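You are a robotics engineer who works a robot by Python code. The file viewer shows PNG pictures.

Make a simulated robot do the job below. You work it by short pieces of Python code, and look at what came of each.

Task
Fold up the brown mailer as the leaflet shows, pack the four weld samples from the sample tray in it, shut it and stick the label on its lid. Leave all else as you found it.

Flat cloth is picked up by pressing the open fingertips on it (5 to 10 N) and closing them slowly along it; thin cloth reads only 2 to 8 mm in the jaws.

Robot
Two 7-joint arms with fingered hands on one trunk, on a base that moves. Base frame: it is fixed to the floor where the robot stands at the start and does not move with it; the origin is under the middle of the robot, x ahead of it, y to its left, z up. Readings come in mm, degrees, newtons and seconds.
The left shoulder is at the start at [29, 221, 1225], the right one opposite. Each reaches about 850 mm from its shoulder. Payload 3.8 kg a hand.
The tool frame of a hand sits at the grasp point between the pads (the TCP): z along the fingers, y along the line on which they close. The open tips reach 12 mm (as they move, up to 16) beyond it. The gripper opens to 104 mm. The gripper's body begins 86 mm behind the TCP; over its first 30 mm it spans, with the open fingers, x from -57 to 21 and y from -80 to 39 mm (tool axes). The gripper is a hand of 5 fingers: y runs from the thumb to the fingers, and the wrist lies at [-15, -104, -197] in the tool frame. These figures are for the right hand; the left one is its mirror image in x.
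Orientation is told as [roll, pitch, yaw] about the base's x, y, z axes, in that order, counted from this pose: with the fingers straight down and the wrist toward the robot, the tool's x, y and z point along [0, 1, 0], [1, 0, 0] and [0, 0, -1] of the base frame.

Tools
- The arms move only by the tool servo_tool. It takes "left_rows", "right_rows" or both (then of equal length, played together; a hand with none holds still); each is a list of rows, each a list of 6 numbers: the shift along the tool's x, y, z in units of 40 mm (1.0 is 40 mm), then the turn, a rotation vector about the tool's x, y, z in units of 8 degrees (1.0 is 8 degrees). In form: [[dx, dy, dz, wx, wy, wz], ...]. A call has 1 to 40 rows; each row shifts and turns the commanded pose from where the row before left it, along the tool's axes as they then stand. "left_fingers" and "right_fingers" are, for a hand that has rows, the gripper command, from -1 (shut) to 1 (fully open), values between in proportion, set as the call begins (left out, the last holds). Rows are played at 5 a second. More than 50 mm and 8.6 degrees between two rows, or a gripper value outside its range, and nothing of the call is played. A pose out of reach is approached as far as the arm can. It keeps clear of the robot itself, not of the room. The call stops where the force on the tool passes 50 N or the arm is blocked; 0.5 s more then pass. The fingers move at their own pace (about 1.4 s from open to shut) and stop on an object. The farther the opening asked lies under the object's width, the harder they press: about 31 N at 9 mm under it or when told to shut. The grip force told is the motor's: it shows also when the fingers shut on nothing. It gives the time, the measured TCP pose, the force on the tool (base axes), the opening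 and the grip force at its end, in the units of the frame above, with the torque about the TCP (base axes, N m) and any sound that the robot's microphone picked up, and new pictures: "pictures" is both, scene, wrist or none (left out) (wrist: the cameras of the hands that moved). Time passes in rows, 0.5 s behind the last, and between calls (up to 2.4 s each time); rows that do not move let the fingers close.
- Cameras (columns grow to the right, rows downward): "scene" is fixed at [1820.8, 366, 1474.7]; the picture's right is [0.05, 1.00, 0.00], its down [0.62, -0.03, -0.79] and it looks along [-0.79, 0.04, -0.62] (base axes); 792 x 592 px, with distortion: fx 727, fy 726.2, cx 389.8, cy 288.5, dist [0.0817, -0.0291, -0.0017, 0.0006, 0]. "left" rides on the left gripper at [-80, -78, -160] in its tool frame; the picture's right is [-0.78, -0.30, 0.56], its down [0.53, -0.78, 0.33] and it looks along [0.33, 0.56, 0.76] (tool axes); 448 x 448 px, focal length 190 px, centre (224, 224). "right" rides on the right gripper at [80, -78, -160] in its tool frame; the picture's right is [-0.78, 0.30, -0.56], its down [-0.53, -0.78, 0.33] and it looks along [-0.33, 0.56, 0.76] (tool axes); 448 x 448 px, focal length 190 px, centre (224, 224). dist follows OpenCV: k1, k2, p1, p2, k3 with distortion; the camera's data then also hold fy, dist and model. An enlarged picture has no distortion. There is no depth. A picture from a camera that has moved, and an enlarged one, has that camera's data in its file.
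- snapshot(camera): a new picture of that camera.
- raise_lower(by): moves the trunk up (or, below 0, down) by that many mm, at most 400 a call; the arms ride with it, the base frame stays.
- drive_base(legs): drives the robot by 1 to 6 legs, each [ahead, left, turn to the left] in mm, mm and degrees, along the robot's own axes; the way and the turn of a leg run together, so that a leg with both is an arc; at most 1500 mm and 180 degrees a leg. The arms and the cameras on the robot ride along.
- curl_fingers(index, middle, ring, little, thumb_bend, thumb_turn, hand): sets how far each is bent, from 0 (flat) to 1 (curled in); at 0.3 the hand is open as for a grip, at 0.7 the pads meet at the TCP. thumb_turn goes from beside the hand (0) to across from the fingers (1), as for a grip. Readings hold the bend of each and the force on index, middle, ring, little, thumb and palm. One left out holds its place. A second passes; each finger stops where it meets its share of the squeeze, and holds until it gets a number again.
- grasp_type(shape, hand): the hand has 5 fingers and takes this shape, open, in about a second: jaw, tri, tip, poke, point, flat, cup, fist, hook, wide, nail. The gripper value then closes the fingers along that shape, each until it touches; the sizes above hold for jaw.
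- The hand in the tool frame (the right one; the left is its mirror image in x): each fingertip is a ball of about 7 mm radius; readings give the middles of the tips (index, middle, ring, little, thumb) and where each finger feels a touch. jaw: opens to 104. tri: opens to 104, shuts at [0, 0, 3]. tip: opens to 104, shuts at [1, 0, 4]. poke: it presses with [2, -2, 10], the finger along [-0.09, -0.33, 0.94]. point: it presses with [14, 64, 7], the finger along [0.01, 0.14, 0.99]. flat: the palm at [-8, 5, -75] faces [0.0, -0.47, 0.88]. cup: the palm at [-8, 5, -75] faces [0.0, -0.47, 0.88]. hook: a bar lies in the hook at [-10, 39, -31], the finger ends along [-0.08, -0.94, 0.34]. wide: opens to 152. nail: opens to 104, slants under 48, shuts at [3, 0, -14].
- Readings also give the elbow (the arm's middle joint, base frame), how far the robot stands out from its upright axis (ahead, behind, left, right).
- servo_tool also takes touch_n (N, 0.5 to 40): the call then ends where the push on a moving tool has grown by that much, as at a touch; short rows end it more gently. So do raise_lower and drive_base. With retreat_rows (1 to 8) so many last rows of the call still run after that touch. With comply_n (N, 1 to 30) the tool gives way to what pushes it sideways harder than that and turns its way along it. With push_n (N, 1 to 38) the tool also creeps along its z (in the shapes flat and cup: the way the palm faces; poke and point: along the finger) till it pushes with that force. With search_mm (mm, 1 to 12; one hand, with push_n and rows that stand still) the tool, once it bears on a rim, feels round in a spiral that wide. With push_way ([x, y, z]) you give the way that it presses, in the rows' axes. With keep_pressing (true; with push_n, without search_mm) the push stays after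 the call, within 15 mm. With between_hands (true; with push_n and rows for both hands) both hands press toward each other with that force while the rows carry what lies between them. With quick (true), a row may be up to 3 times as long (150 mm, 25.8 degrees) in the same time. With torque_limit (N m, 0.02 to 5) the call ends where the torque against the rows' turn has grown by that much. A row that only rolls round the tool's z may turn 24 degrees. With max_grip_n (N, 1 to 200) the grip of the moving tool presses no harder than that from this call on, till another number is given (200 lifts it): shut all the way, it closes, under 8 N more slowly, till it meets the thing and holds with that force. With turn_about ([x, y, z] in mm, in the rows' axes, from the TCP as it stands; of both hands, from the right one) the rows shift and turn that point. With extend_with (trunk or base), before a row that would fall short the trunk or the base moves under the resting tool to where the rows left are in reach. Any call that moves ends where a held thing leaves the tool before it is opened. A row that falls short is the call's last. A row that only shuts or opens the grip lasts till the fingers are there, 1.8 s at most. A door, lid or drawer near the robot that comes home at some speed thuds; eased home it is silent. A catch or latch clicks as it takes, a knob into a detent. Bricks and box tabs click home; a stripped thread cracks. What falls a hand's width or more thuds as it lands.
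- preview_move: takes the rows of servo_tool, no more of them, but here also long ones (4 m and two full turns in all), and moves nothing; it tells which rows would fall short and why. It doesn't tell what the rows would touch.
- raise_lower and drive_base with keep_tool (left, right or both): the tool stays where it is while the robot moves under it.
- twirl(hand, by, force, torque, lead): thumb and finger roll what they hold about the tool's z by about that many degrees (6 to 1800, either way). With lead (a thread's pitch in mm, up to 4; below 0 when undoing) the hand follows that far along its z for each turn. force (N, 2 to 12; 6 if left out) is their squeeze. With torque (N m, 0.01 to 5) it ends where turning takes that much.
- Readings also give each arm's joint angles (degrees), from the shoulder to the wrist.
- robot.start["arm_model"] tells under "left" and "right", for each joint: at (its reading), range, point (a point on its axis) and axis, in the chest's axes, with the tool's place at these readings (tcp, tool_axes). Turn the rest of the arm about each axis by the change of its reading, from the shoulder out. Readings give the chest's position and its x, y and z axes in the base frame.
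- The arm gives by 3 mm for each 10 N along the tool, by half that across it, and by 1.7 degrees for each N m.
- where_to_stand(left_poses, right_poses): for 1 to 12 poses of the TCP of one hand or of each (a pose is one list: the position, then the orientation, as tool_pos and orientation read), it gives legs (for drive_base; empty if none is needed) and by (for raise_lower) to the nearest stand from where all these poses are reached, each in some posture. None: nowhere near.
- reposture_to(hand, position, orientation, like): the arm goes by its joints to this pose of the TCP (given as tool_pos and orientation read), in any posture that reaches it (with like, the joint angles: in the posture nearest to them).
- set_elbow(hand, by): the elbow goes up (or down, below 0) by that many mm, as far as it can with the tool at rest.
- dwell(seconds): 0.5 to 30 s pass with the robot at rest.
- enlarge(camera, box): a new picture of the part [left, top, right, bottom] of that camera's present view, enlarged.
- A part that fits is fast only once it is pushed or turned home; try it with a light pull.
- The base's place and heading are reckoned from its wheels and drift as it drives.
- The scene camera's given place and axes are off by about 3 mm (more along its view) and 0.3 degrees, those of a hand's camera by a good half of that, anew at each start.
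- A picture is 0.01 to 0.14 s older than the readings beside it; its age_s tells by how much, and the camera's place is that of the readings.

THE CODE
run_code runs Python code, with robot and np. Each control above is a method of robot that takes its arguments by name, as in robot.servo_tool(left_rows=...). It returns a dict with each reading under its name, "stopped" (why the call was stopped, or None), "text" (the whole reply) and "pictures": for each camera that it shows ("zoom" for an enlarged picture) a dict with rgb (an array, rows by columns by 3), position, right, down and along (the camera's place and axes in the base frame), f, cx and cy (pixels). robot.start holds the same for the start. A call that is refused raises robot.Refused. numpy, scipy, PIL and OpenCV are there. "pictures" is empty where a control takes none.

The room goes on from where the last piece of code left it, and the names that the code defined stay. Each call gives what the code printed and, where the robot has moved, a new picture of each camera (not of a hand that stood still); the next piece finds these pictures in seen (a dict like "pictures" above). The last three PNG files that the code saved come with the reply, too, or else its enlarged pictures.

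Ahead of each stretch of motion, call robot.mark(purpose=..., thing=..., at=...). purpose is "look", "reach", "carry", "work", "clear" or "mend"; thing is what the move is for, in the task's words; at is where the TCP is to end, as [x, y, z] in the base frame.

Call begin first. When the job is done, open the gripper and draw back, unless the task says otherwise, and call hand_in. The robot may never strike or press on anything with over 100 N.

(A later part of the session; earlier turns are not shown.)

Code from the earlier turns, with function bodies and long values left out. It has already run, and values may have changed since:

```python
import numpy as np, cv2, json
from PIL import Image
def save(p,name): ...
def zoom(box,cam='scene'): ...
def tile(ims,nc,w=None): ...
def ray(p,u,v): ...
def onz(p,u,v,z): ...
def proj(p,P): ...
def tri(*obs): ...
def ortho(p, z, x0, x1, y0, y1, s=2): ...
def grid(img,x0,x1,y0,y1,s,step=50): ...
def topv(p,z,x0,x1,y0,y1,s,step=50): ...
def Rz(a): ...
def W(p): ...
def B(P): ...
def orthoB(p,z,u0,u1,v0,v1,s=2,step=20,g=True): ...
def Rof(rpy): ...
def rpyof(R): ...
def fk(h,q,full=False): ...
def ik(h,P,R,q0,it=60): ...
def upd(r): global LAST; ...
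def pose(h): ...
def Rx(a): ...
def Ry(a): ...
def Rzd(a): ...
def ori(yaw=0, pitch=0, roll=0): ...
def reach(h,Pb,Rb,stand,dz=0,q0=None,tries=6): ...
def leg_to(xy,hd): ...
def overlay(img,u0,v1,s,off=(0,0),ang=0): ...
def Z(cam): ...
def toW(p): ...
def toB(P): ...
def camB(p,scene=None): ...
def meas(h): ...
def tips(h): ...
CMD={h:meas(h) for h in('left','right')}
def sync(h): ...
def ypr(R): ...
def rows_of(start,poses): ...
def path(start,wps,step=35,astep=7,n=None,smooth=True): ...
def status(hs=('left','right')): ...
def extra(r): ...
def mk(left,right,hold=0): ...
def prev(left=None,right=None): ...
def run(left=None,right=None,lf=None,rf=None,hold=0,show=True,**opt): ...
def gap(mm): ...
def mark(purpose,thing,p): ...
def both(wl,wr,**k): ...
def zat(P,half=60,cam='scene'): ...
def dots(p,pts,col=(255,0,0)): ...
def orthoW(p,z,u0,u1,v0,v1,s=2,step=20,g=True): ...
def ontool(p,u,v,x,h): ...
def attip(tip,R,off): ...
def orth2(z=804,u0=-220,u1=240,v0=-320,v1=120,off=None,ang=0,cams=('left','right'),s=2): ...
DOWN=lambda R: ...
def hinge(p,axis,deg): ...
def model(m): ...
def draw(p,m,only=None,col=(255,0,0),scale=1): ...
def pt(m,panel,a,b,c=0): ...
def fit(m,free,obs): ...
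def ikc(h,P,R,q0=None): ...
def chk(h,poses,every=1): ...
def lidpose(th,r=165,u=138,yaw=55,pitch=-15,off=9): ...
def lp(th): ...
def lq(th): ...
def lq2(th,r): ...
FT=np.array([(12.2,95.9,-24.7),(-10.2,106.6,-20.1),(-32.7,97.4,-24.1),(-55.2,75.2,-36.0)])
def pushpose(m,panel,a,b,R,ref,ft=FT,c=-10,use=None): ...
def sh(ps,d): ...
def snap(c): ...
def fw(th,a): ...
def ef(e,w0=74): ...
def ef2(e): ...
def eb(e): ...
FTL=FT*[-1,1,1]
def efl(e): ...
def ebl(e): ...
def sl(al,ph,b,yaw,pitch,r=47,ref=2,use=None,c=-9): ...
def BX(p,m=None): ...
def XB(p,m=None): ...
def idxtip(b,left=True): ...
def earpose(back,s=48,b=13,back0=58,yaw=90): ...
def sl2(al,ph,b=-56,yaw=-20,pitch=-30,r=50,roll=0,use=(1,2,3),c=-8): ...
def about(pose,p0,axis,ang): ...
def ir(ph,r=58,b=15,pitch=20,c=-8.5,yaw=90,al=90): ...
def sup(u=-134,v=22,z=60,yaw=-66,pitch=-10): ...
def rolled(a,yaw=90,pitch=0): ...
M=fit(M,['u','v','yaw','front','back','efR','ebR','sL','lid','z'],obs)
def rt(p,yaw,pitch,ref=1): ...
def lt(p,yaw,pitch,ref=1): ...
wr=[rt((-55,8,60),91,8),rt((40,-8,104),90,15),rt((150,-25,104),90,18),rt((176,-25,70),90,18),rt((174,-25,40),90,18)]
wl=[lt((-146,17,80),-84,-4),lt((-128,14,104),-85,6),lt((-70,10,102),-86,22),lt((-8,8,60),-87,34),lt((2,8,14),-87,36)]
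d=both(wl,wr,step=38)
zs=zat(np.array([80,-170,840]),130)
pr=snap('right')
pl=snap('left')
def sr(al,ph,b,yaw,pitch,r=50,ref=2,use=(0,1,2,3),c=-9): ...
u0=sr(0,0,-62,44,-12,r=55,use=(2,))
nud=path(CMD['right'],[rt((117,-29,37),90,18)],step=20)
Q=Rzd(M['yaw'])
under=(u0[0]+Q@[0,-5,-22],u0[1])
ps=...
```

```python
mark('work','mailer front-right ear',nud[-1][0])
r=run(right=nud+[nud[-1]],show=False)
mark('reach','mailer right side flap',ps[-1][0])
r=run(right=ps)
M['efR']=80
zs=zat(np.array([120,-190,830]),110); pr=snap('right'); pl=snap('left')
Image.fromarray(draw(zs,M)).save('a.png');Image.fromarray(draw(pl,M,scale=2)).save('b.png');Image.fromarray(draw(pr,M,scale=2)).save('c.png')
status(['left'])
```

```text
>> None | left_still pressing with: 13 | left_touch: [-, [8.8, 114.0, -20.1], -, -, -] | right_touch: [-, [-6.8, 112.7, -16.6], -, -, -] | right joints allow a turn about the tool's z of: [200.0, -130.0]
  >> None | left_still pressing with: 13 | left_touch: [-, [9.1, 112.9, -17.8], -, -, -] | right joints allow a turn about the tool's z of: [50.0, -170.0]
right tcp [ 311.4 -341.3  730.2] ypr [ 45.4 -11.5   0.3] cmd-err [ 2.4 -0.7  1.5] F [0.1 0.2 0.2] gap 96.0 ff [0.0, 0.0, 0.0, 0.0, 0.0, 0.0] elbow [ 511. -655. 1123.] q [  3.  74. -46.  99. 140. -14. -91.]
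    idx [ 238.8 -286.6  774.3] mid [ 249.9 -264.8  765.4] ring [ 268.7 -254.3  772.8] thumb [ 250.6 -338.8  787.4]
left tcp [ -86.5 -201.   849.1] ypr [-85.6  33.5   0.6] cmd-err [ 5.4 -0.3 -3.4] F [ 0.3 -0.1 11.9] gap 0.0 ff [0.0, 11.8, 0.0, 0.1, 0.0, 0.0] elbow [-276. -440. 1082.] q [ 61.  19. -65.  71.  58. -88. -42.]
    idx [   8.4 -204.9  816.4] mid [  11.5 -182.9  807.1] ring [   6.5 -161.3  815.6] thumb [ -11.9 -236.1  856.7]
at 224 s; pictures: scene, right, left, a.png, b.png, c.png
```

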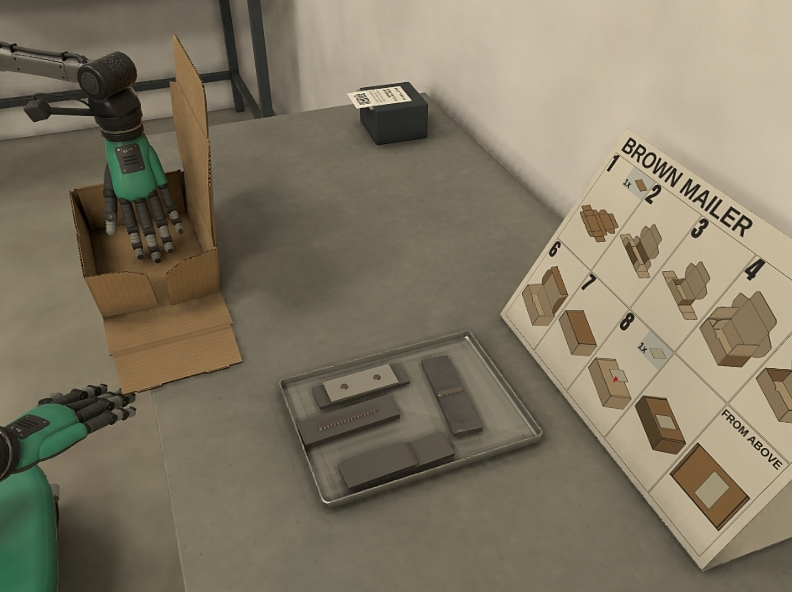

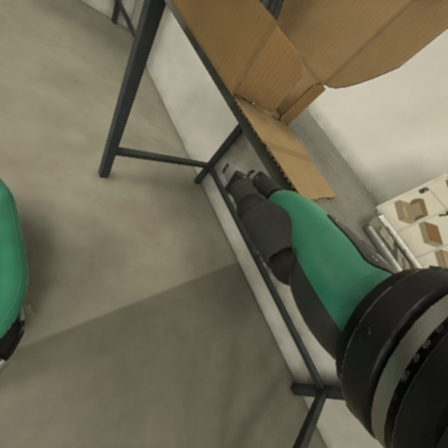

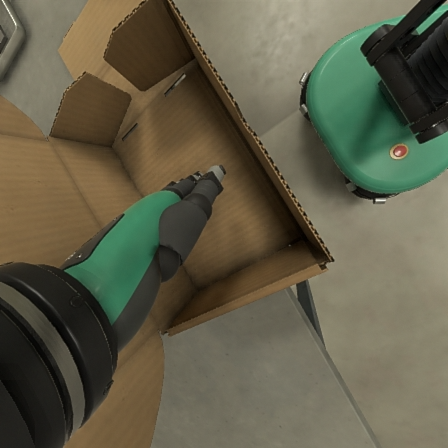

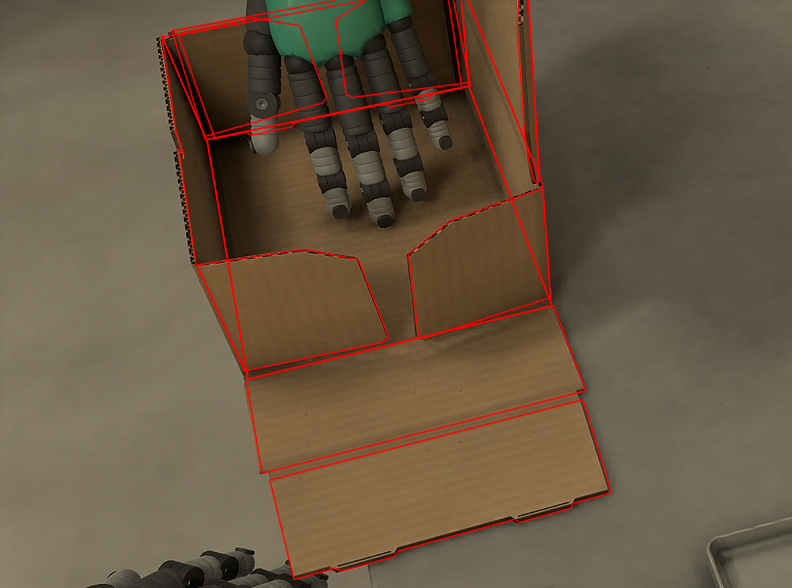

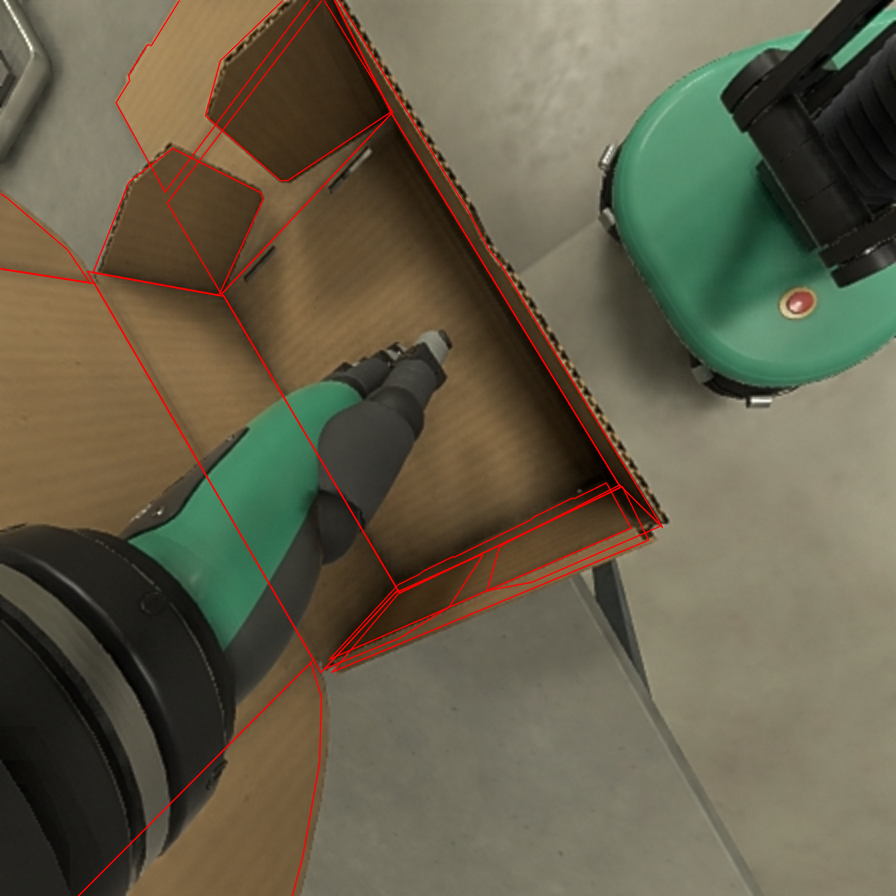

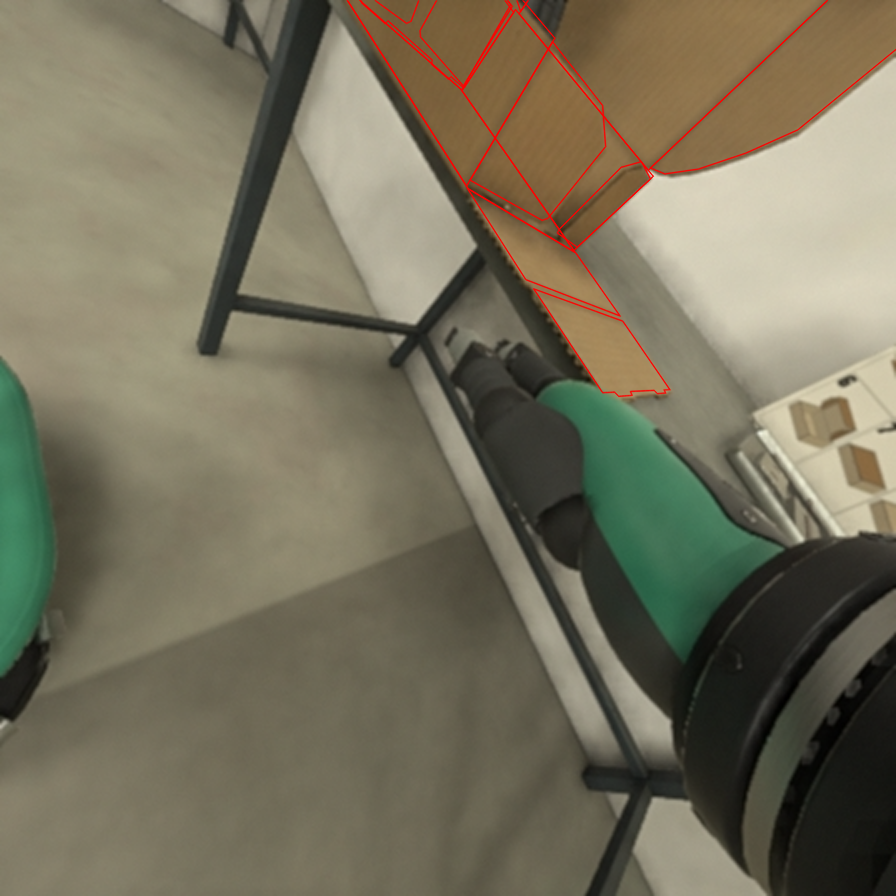

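```python
arc=[(u0[0]+Q@[0,-2,-10],u0[1]),u0]
AL=[6,13,21,29,37,45,53,61,69,76,82,87,90]
for al in AL:
    t=np.interp(al,[6,61],[0,1])
    arc.append(sr(al,np.interp(al,[0,90],[2,10]),-60+t*58,44+t*38,-12-4*t,r=np.interp(al,[0,60,90],[55,50,46])))
for P,R in arc: print(BX(P+R@FT[1]).round(),BX(P+R@FT[2]).round(),BX(P+R@FT[0]).round())
prev(right=arc)
mark('work','mailer right side flap',arc[-1][0])
r=run(right=arc)
M.update(sR=90,iR=10,efR=90,ebR=90)
zs=zat(np.array([80,-190,860]),110); pr=snap('right'); pl=snap('left')
Image.fromarray(draw(zs,M)).save('a.png');Image.fromarray(draw(pl,M,scale=2)).save('b.png');Image.fromarray(draw(pr,M,scale=2)).save('c.png')
status(['left'])
```

```text
[240. -73. -21.] [264. -64. -19.] [232. -96. -19.]
[240. -71. -11.] [264. -62.  -9.] [232. -94.  -9.]
[241. -69.   1.] [264. -60.   3.] [233. -92.   4.]
[241. -63.  16.] [263. -53.  18.] [234. -87.  18.]
[238. -57.  33.] [259. -44.  35.] [235. -82.  35.]
[233. -50.  51.] [253. -36.  53.] [232. -75.  53.]
[225. -44.  69.] [244. -27.  71.] [226. -69.  71.]
[215. -37.  85.] [232. -19.  87.] [219. -62.  87.]
[203. -30.  99.] [218. -10. 101.] [209. -54. 101.]
[189. -23. 112.] [202.  -2. 113.] [197. -47. 113.]
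[173. -23. 121.] [186.  -2. 122.] [181. -47. 122.]
[157. -23. 126.] [170.  -2. 128.] [165. -47. 128.]
[143. -23. 130.] [156.  -2. 131.] [152. -47. 131.]
[131. -23. 132.] [144.  -2. 133.] [140. -47. 133.]
[124. -23. 132.] [137.  -2. 134.] [132. -47. 134.]
every row is in reach
right fingertips at the last pose, as now bent (base frame): [[1021.0, 17.0, 938.0], [1007.0, 38.0, 931.0], [1010.0, 60.0, 938.0], [1031.0, 87.0, 943.0], [1070.0, -3.0, 949.0]]
  >> None | left_still pressing with: 13 | left_touch: [-, [9.4, 112.8, -17.2], -, -, -] | right joints allow a turn about the tool's z of: [50.0, -120.0]
right tcp [ 224.3 -235.2  888.2] ypr [ 83.2 -15.6  -0.1] cmd-err [ 1.7 -0.8  1.1] F [0.  0.1 0.7] gap 0.1 ff [0.1, 0.1, 0.0, 0.0, 0.0, 0.0] elbow [ 466. -553. 1094.] q [ 40.  56. -45.  86. 115. -65. -77.]
    idx [ 138.2 -236.1  938.4] mid [ 129.4 -212.5  936.7] ring [ 140.5 -193.1  937.5] thumb [ 178.7 -271.3  948.2]
left tcp [ -88.6 -198.4  850.7] ypr [-84.2  33.6   1.1] cmd-err [ 3.3  2.3 -1.8] F [ 0.6  3.6 12.4] gap 0.0 ff [0.1, 12.7, 0.1, 0.0, 0.0, 0.0] elbow [-276. -440. 1082.] q [ 61.  19. -64.  71.  58. -88. -41.]
    idx [   6.3 -200.2  817.7] mid [   9.6 -179.   807.9] ring [   3.5 -156.6  817.2] thumb [ -13.3 -232.1  857.9]
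at 228 s; pictures: scene, right, a.png, b.png, c.png
```

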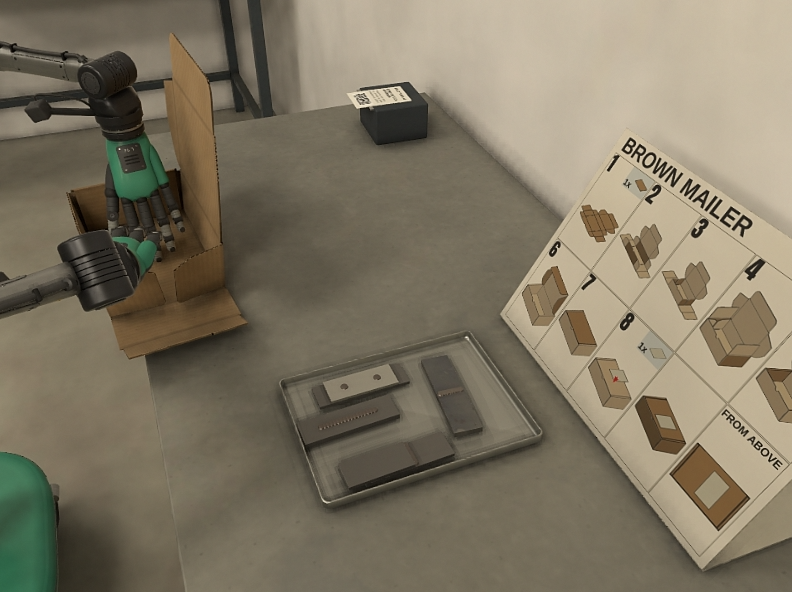

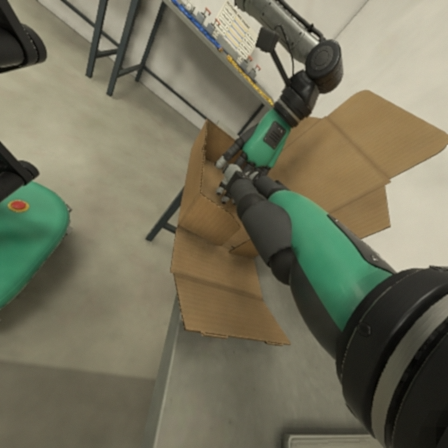

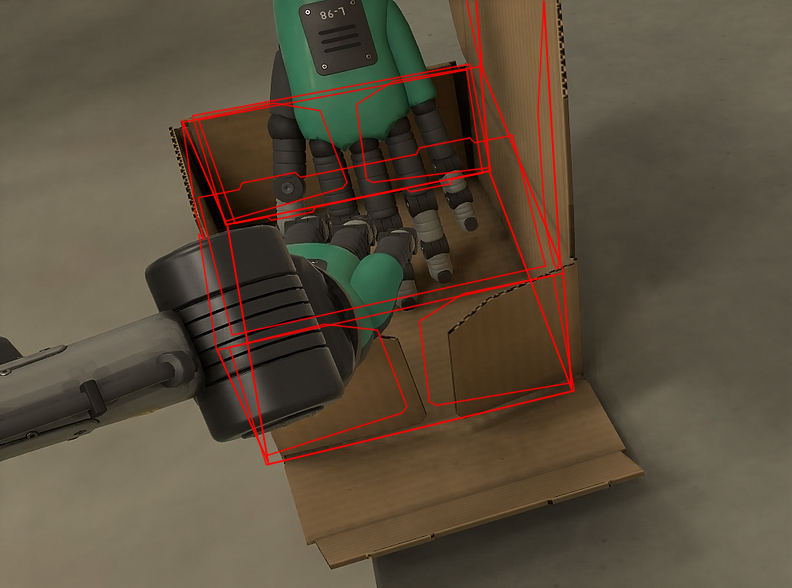

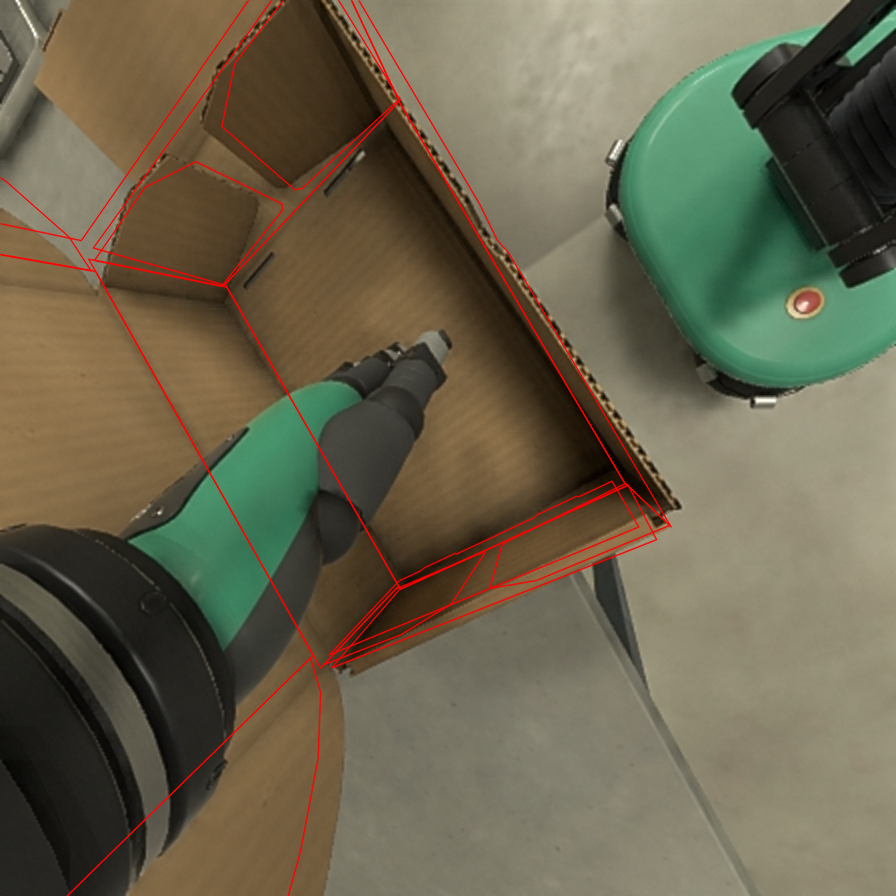

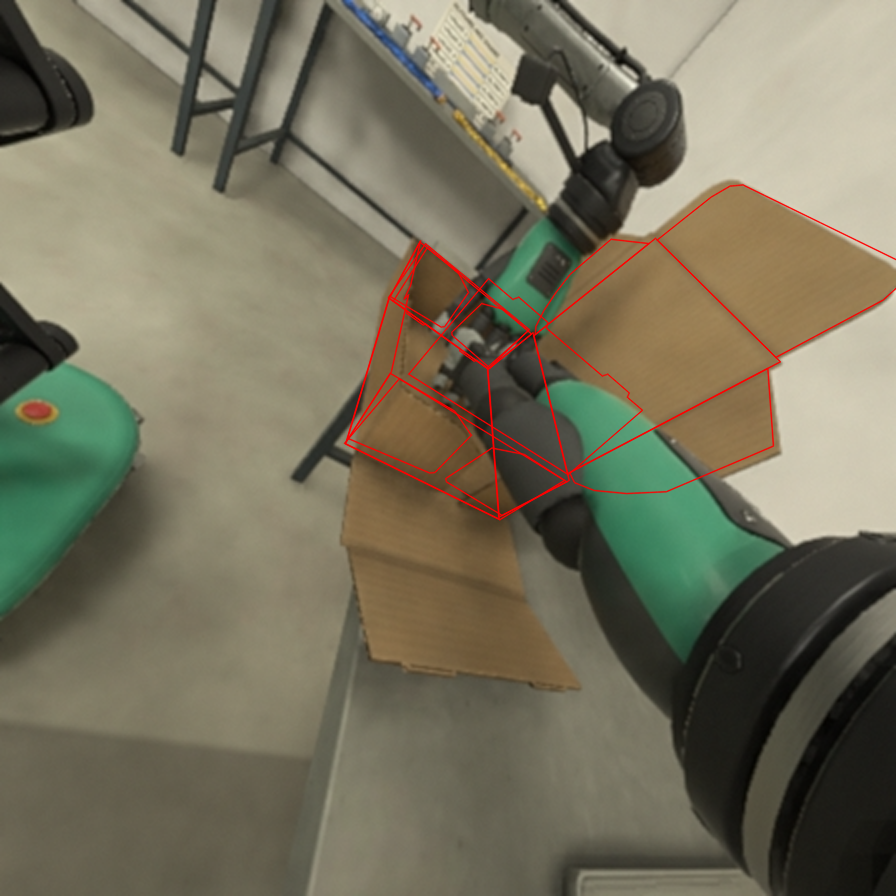

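```python
M.update(sR=10,iR=25,efR=80,ebR=77,yaw=5)
obs=[(zs,'base',124,82,586,380),(zs,'sR',202,82,625,449),(zs,'sR',202,-82,308,544),(zs,'iR',283,76,644,473),(zs,'iR',283,-76,332,568),(zs,'base',124,-82,283,459),(zs,'back',121.5,160,575,261),(zs,'ebR',197.5,141,450,333),(zs,'ebR',197.5,88,457,415),(zs,'efR',197.5,-141,398,339),(zs,'efR',197.5,-88,425,415),(zs,'front',-121.5,-159,171,128),(zs,'sL',-202,82,453,62),
(pl,'base',118,-60,181,77),(pl,'base',118,-27,163,96),(pl,'base',118,27,135.5,128),(pl,'base',118,60,123,143),(pl,'front',-121.5,-159,339,253),(pl,'sL',-202,82,175,337),(pl,'back',121.5,160,51,143),(pl,'ebR',197.5,88,127,101),(pl,'efR',197.5,-88,142,93),
(pr,'iR',283,76,290,343.5),(pr,'iR',283,-76,185.5,329),(pr,'sR',202,-82,171,272)]
M=fit(M,['u','v','yaw','front','back','efR','ebR','sR','iR','sL'],obs)
Image.fromarray(draw(zs,M)).save('a.png');Image.fromarray(draw(pl,M,scale=2)).save('b.png')
z2=zat(XB([135,10,10]),24); save(z2,'c.png')
print([BX(t).round(1).tolist() for t in tips('left')],[BX(t).round(1).tolist() for t in tips('right')])
```

```text
{'u': 1.9, 'v': -192.8, 'yaw': 5.5, 'front': 86.4, 'back': 85.4, 'efR': 82.5, 'ebR': 76.4, 'sR': 5.9, 'iR': 23.2, 'sL': 90.2} res mm [ 0.4 -0.7  1.6 -0.8  1.3 -0.4  4.2  1.5  1.6  3.   1.3  3.7 -0.2 -1.9
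 -1.7 -0.   0.1 -0.5  2.5 -0.7  1.6  0.1  0.  -1.3 -0.2 -0.3 -0.1 -5.
 -0.6 -1.6  0.5 -2.3 -1.7  0.1  1.2 -0.9  0.1 -0.2 -8.7 -3.2  1.4 -3.8
 -3.1  1.7 -1.4 -3.8 -1.3 -3.4  0.9 -4.6]
[[3.7, -7.8, 14.2], [8.9, 13.0, 4.4], [5.0, 35.8, 13.7], [-5.5, 58.0, 36.7], [-18.9, -37.7, 54.4]] [[131.6, -56.1, 134.9], [125.0, -31.9, 133.2], [137.9, -13.6, 134.0], [168.3, 3.8, 140.2], [168.5, -95.1, 144.7]]
at 228 s; pictures: a.png, b.png, c.png
```

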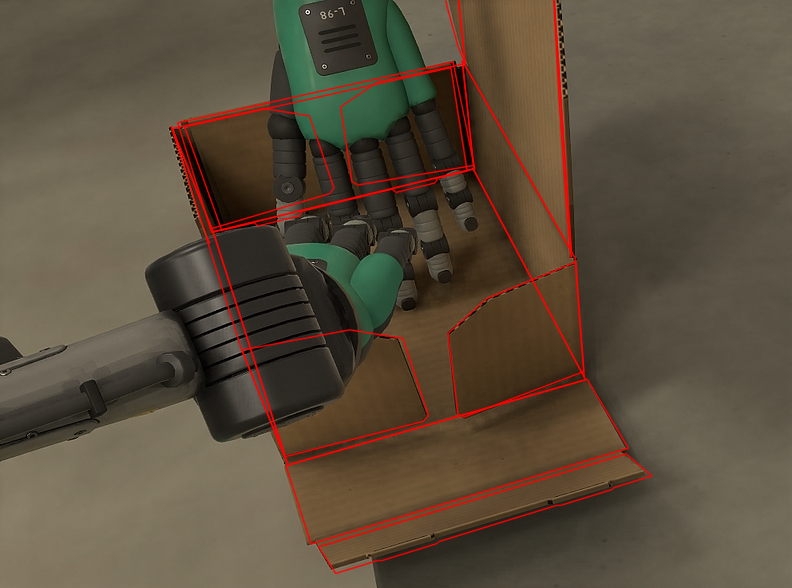

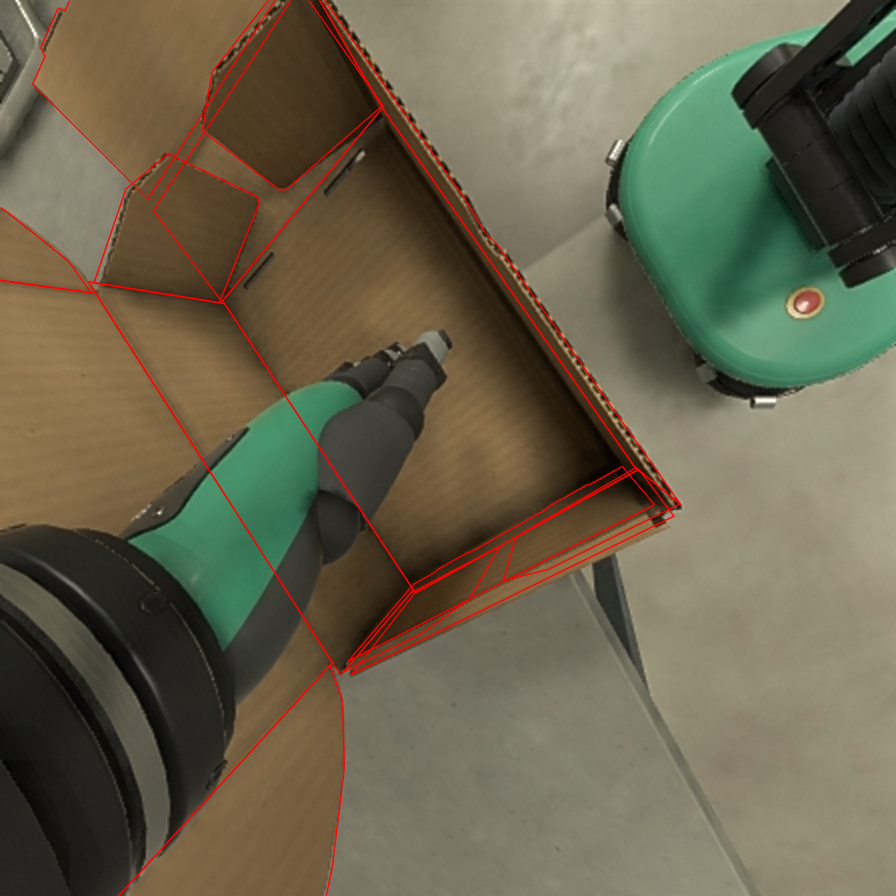

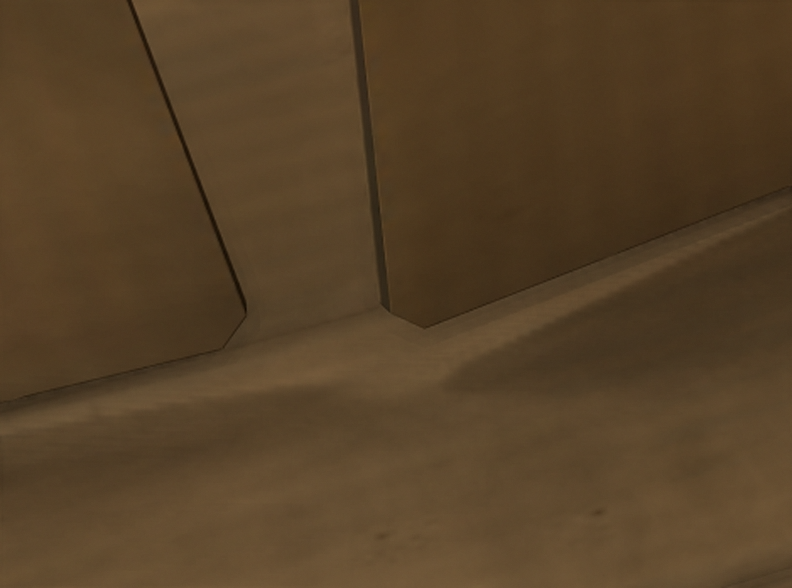

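```python
M.update(sR=6.5,iR=24)
a1=path(CMD['right'],[rt((178,-14,100),86,0),rt((184,0,48),90,11),rt((165,1,27),90,12),rt((70,1,22),90,12),rt((41,10,22),90,12),rt((40,26,22),90,12)],step=26)
a2=path(a1[-1],[rt((39,-24,22),90,12)],step=17)
a3=path(a2[-1],[rt((46,-8,40),90,12),rt((75,-4,100),88,10)],step=28)
ps=a1+[a1[-1]]+a2+[a2[-1]]+a3
print(len(ps)); prev(right=ps)
mark('mend','mailer right ears',a2[-1][0])
r=run(right=a1+[a1[-1]])
pl=snap('left'); Image.fromarray(draw(pl,{**M,'ebR':172,'efR':130},scale=2)).save('b.png')
print([BX(t).round(1).tolist() for t in tips('right')])
```

```text
22
every row is in reach
right fingertips at the last pose, as now bent (base frame): [[967.0, 27.0, 911.0], [951.0, 44.0, 904.0], [949.0, 66.0, 909.0], [960.0, 95.0, 925.0], [1011.0, 12.0, 940.0]]
  >> None | left_still pressing with: 13 | left_touch: [-, [7.7, 113.0, -19.0], -, -, -] | right_touch: [-, -, -, [-58.8, 81.4, -35.1], [47.9, 63.1, -48.8]] | right joints allow a turn about the tool's z of: [170.0, -30.0]
right tcp [ 150.3 -164.2  829.5] ypr [95.6 11.8  0.3] cmd-err [ 2.1 -1.4  1.5] F [ 0.8  0.4 -0.2] gap 0.1 ff [0.0, 0.1, 0.0, 0.7, 0.3, 0.0] elbow [ 343. -437. 1090.] q [ 62.  27. -64.  60.  85. -75. -71.]
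    idx [  52.8 -186.   833.4] mid [  41.9 -165.2  827.3] ring [  46.7 -142.2  832.5] thumb [  88.9 -210.3  864.6]
[[51.3, 1.9, 29.9], [42.5, 23.7, 23.8], [49.5, 46.1, 29.0], [69.7, 69.7, 46.2], [84.9, -25.7, 61.1]]
at 231 s; pictures: scene, right, b.png
```

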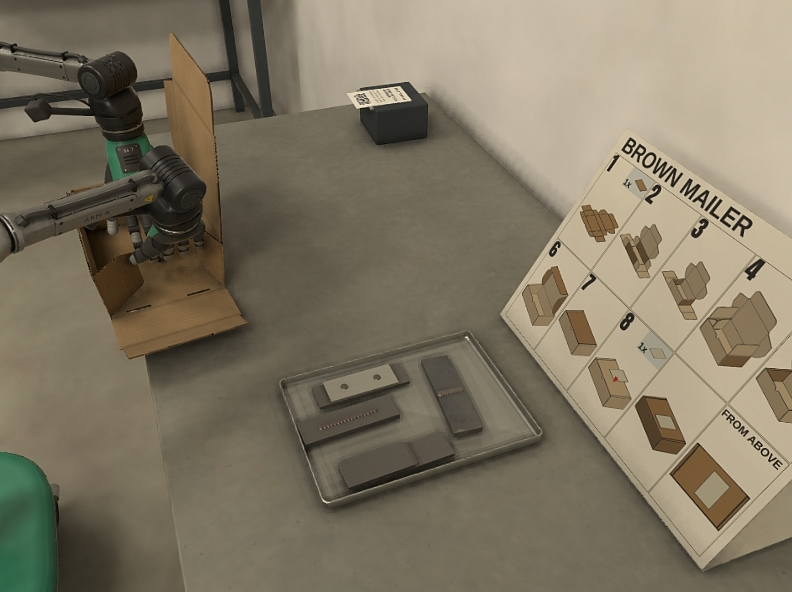

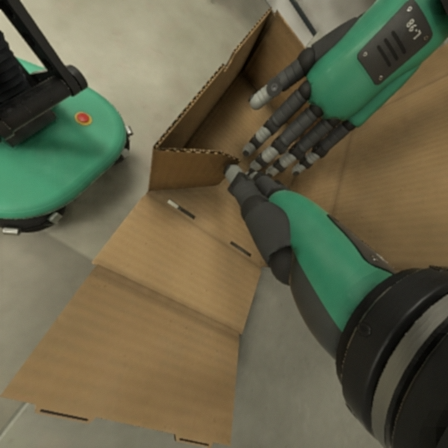

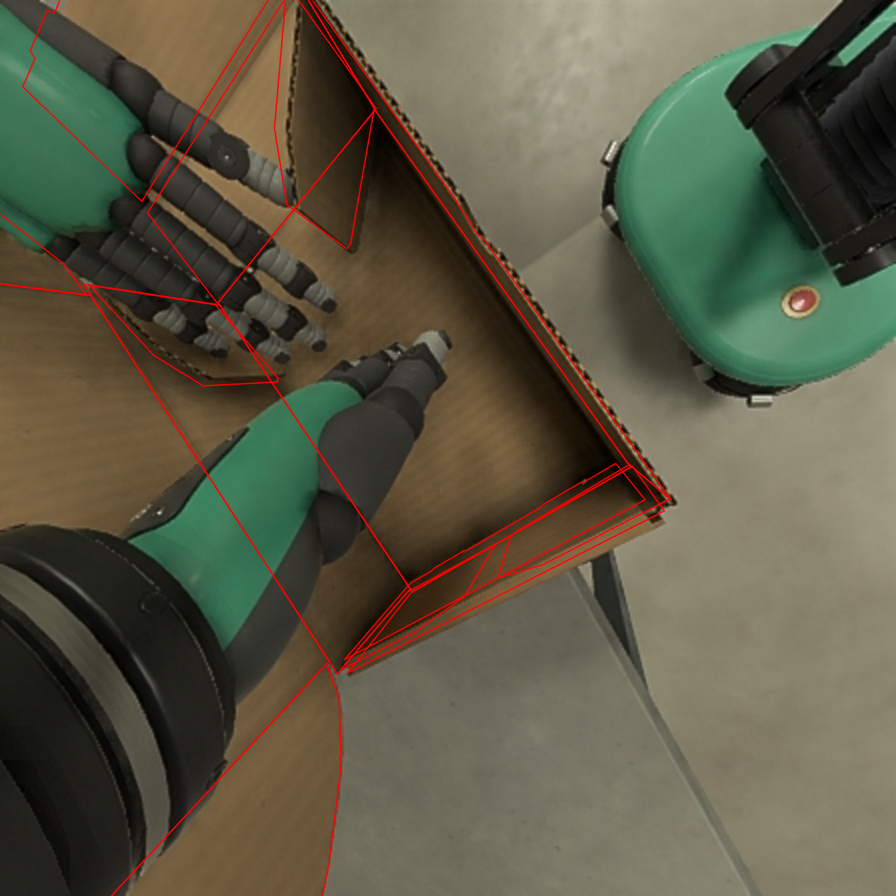

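```python
a2=[rt((40,30,22),90,12)]*2+path(rt((40,30,22),90,12),[rt((38,-25,22),90,12)],step=19)
a3=path(a2[-1],[rt((46,-8,40),90,12),rt((75,-4,100),88,10),rt((150,-10,112),82,4)],step=30)
mark('mend','mailer right ears',a2[-1][0])
r=run(right=a2+[a2[-1]]+a3)
zs=zat(np.array([80,-190,860]),110); pr=snap('right'); pl=snap('left')
M.update(efR=90,ebR=90)
Image.fromarray(draw(zs,M)).save('a.png');Image.fromarray(draw(pl,M,scale=2)).save('b.png');Image.fromarray(draw(pr,M,scale=2)).save('c.png')
```

```text
>> None | left_still pressing with: 13 | left_touch: [-, [9.0, 113.9, -19.1], -, -, -] | right joints allow a turn about the tool's z of: [220.0, -110.0]
right tcp [ 261.4 -205.   904.7] ypr [87.5  4.1  0. ] cmd-err [ 2.  -1.8  1.8] F [ 0.1  0.8 -0.3] gap 0.1 ff [0.0, 0.0, 0.1, 0.1, 0.1, 0.0] elbow [ 448. -510. 1115.] q [ 55.  52. -53.  80.  97. -78. -69.]
    idx [ 163.2 -213.1  921.8] mid [ 154.7 -190.9  917.1] ring [ 163.2 -168.8  921.3] thumb [ 199.6 -243.3  947.6]
at 234 s; pictures: scene, right, a.png, b.png, c.png
```

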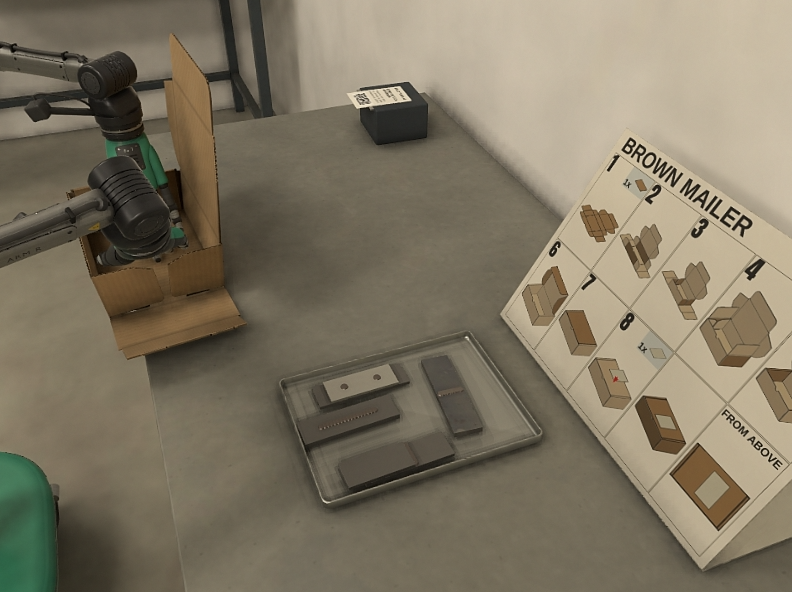

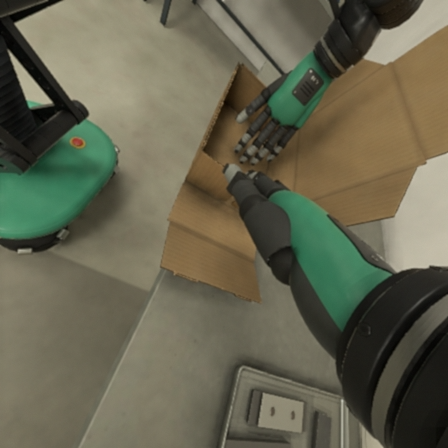

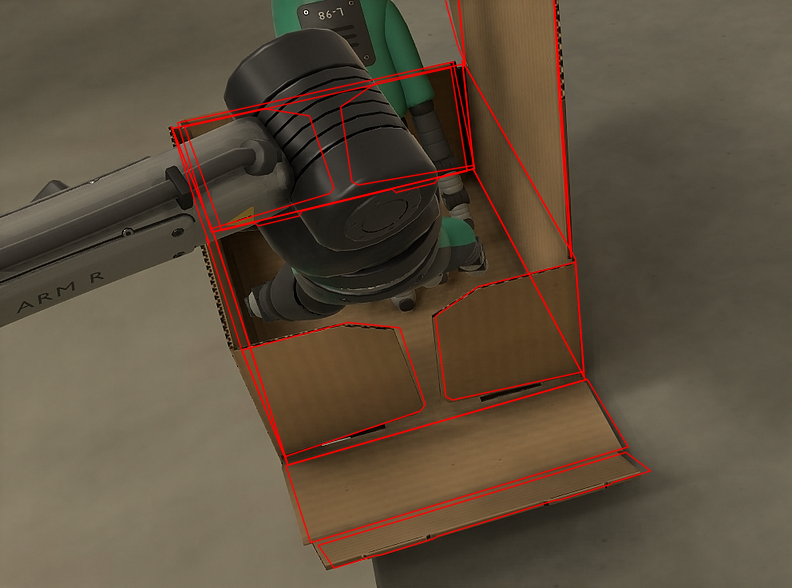

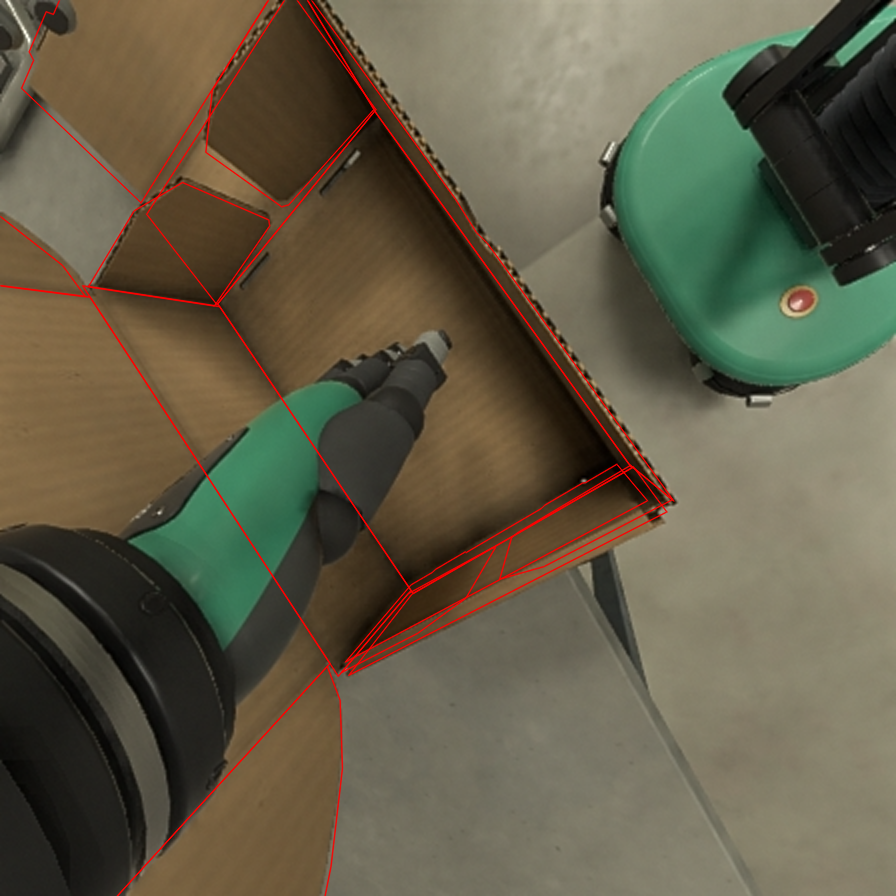

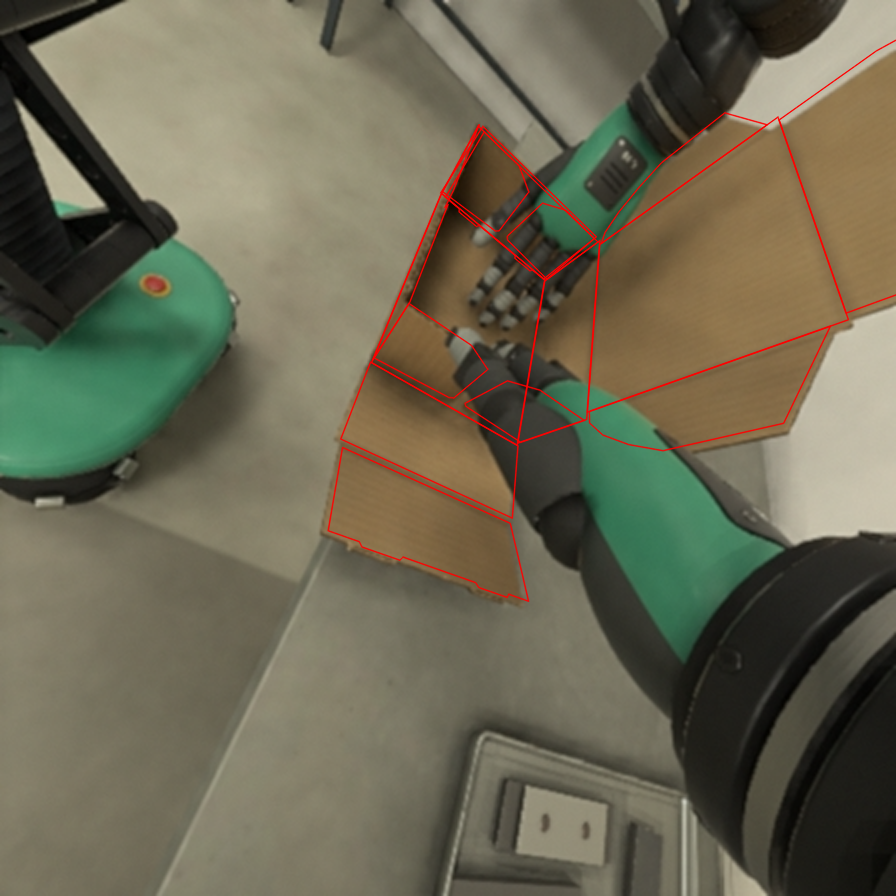

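```python
def sr(al,ph,b,yaw,pitch,r=50,ref=1,use=(0,1,2),c=-9):
    return pushpose({**M,'sR':al,'iR':ph},'iR',208.5+r,b,ori(M['yaw']+yaw,pitch),ref,ft=FT,use=use,c=c)
print(pt(M,'iR',283,0)-XB([0,0,0]))
app=path(CMD['right'],[rt((262,-16,92),76,-3),rt((304,-18,52),72,-8),rt((294,-18,17),72,-10),rt((246,-18,14),72,-10)],step=32)
arc=[]
for al in [10,17,25,33,41,49,57,65,73,80,86,90]:
    arc.append(sr(al,np.interp(al,[7,90],[28,40]),-18,np.interp(al,[7,90],[72,80]),np.interp(al,[7,90],[-10,-12]),r=np.interp(al,[7,40,90],[32,26,28])))
for P,R in app+arc: print(BX(P+R@FT[1]).round(),end=' ')
prev(right=app+arc)
mark('work','mailer right side flap',arc[-1][0])
r=run(right=app+arc)
M.update(sR=90,iR=40)
zs=zat(np.array([80,-190,860]),110); pr=snap('right'); pl=snap('left')
Image.fromarray(draw(zs,M)).save('a.png');Image.fromarray(draw(pl,M,scale=2)).save('b.png');Image.fromarray(draw(pr,M,scale=2)).save('c.png')
status(['left'])
```

```text
[270.60251869  26.05605896  48.70393898]
[180. -12. 113.] [208. -13. 109.] [233. -14. 103.] [256. -16.  95.] [278. -17.  83.] [298. -18.  65.] [303. -18.  43.] [296. -18.  18.] [278. -18.  15.] [246. -18.  14.] [237. -18.  29.] [231. -18.  42.] [223. -18.  56.] [213. -18.  68.] [202. -18.  79.] [190. -18.  90.] [176. -18.  99.] [161. -18. 105.] [145. -18. 110.] [131. -18. 112.] [119. -18. 112.] [111. -18. 111.] every row is in reach
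right fingertips at the last pose, as now bent (base frame): [[1005.0, 25.0, 917.0], [989.0, 44.0, 915.0], [992.0, 68.0, 917.0], [1010.0, 96.0, 925.0], [1053.0, 7.0, 932.0]]
  >> None | left_still pressing with: 13 | left_touch: [-, [8.5, 113.2, -17.4], -, -, -] | right_touch: [-, [-8.6, 110.6, -16.4], -, -, -] | right joints allow a turn about the tool's z of: [220.0, -110.0]
right tcp [ 213.6 -218.4  874.1] ypr [ 85.3 -11.8   0.1] cmd-err [ 0.8 -0.3  1.1] F [ 0.6 -0.4  0.6] gap 0.1 ff [0.0, 1.0, 0.0, 0.1, 0.0, 0.0] elbow [ 447. -527. 1085.] q [ 44.  51. -48.  81. 109. -68. -76.]
    idx [ 123.5 -223.3  917.3] mid [ 114.5 -199.5  916.6] ring [ 125.2 -179.1  917.3] thumb [ 164.4 -255.4  931.9]
left tcp [ -88.4 -199.9  850. ] ypr [-85.4  33.6   0.6] cmd-err [ 3.4  0.8 -2.5] F [-0.5  0.3 13.5] gap 0.0 ff [0.1, 13.1, 0.0, 0.1, 0.0, 0.0] elbow [-276. -438. 1080.] q [ 61.  19. -64.  71.  58. -88. -42.]
    idx [   6.4 -203.5  817.1] mid [   9.7 -181.5  808.3] ring [   4.3 -159.9  816.3] thumb [ -13.8 -234.8  857.5]
at 239 s; pictures: scene, right, a.png, b.png, c.png
```

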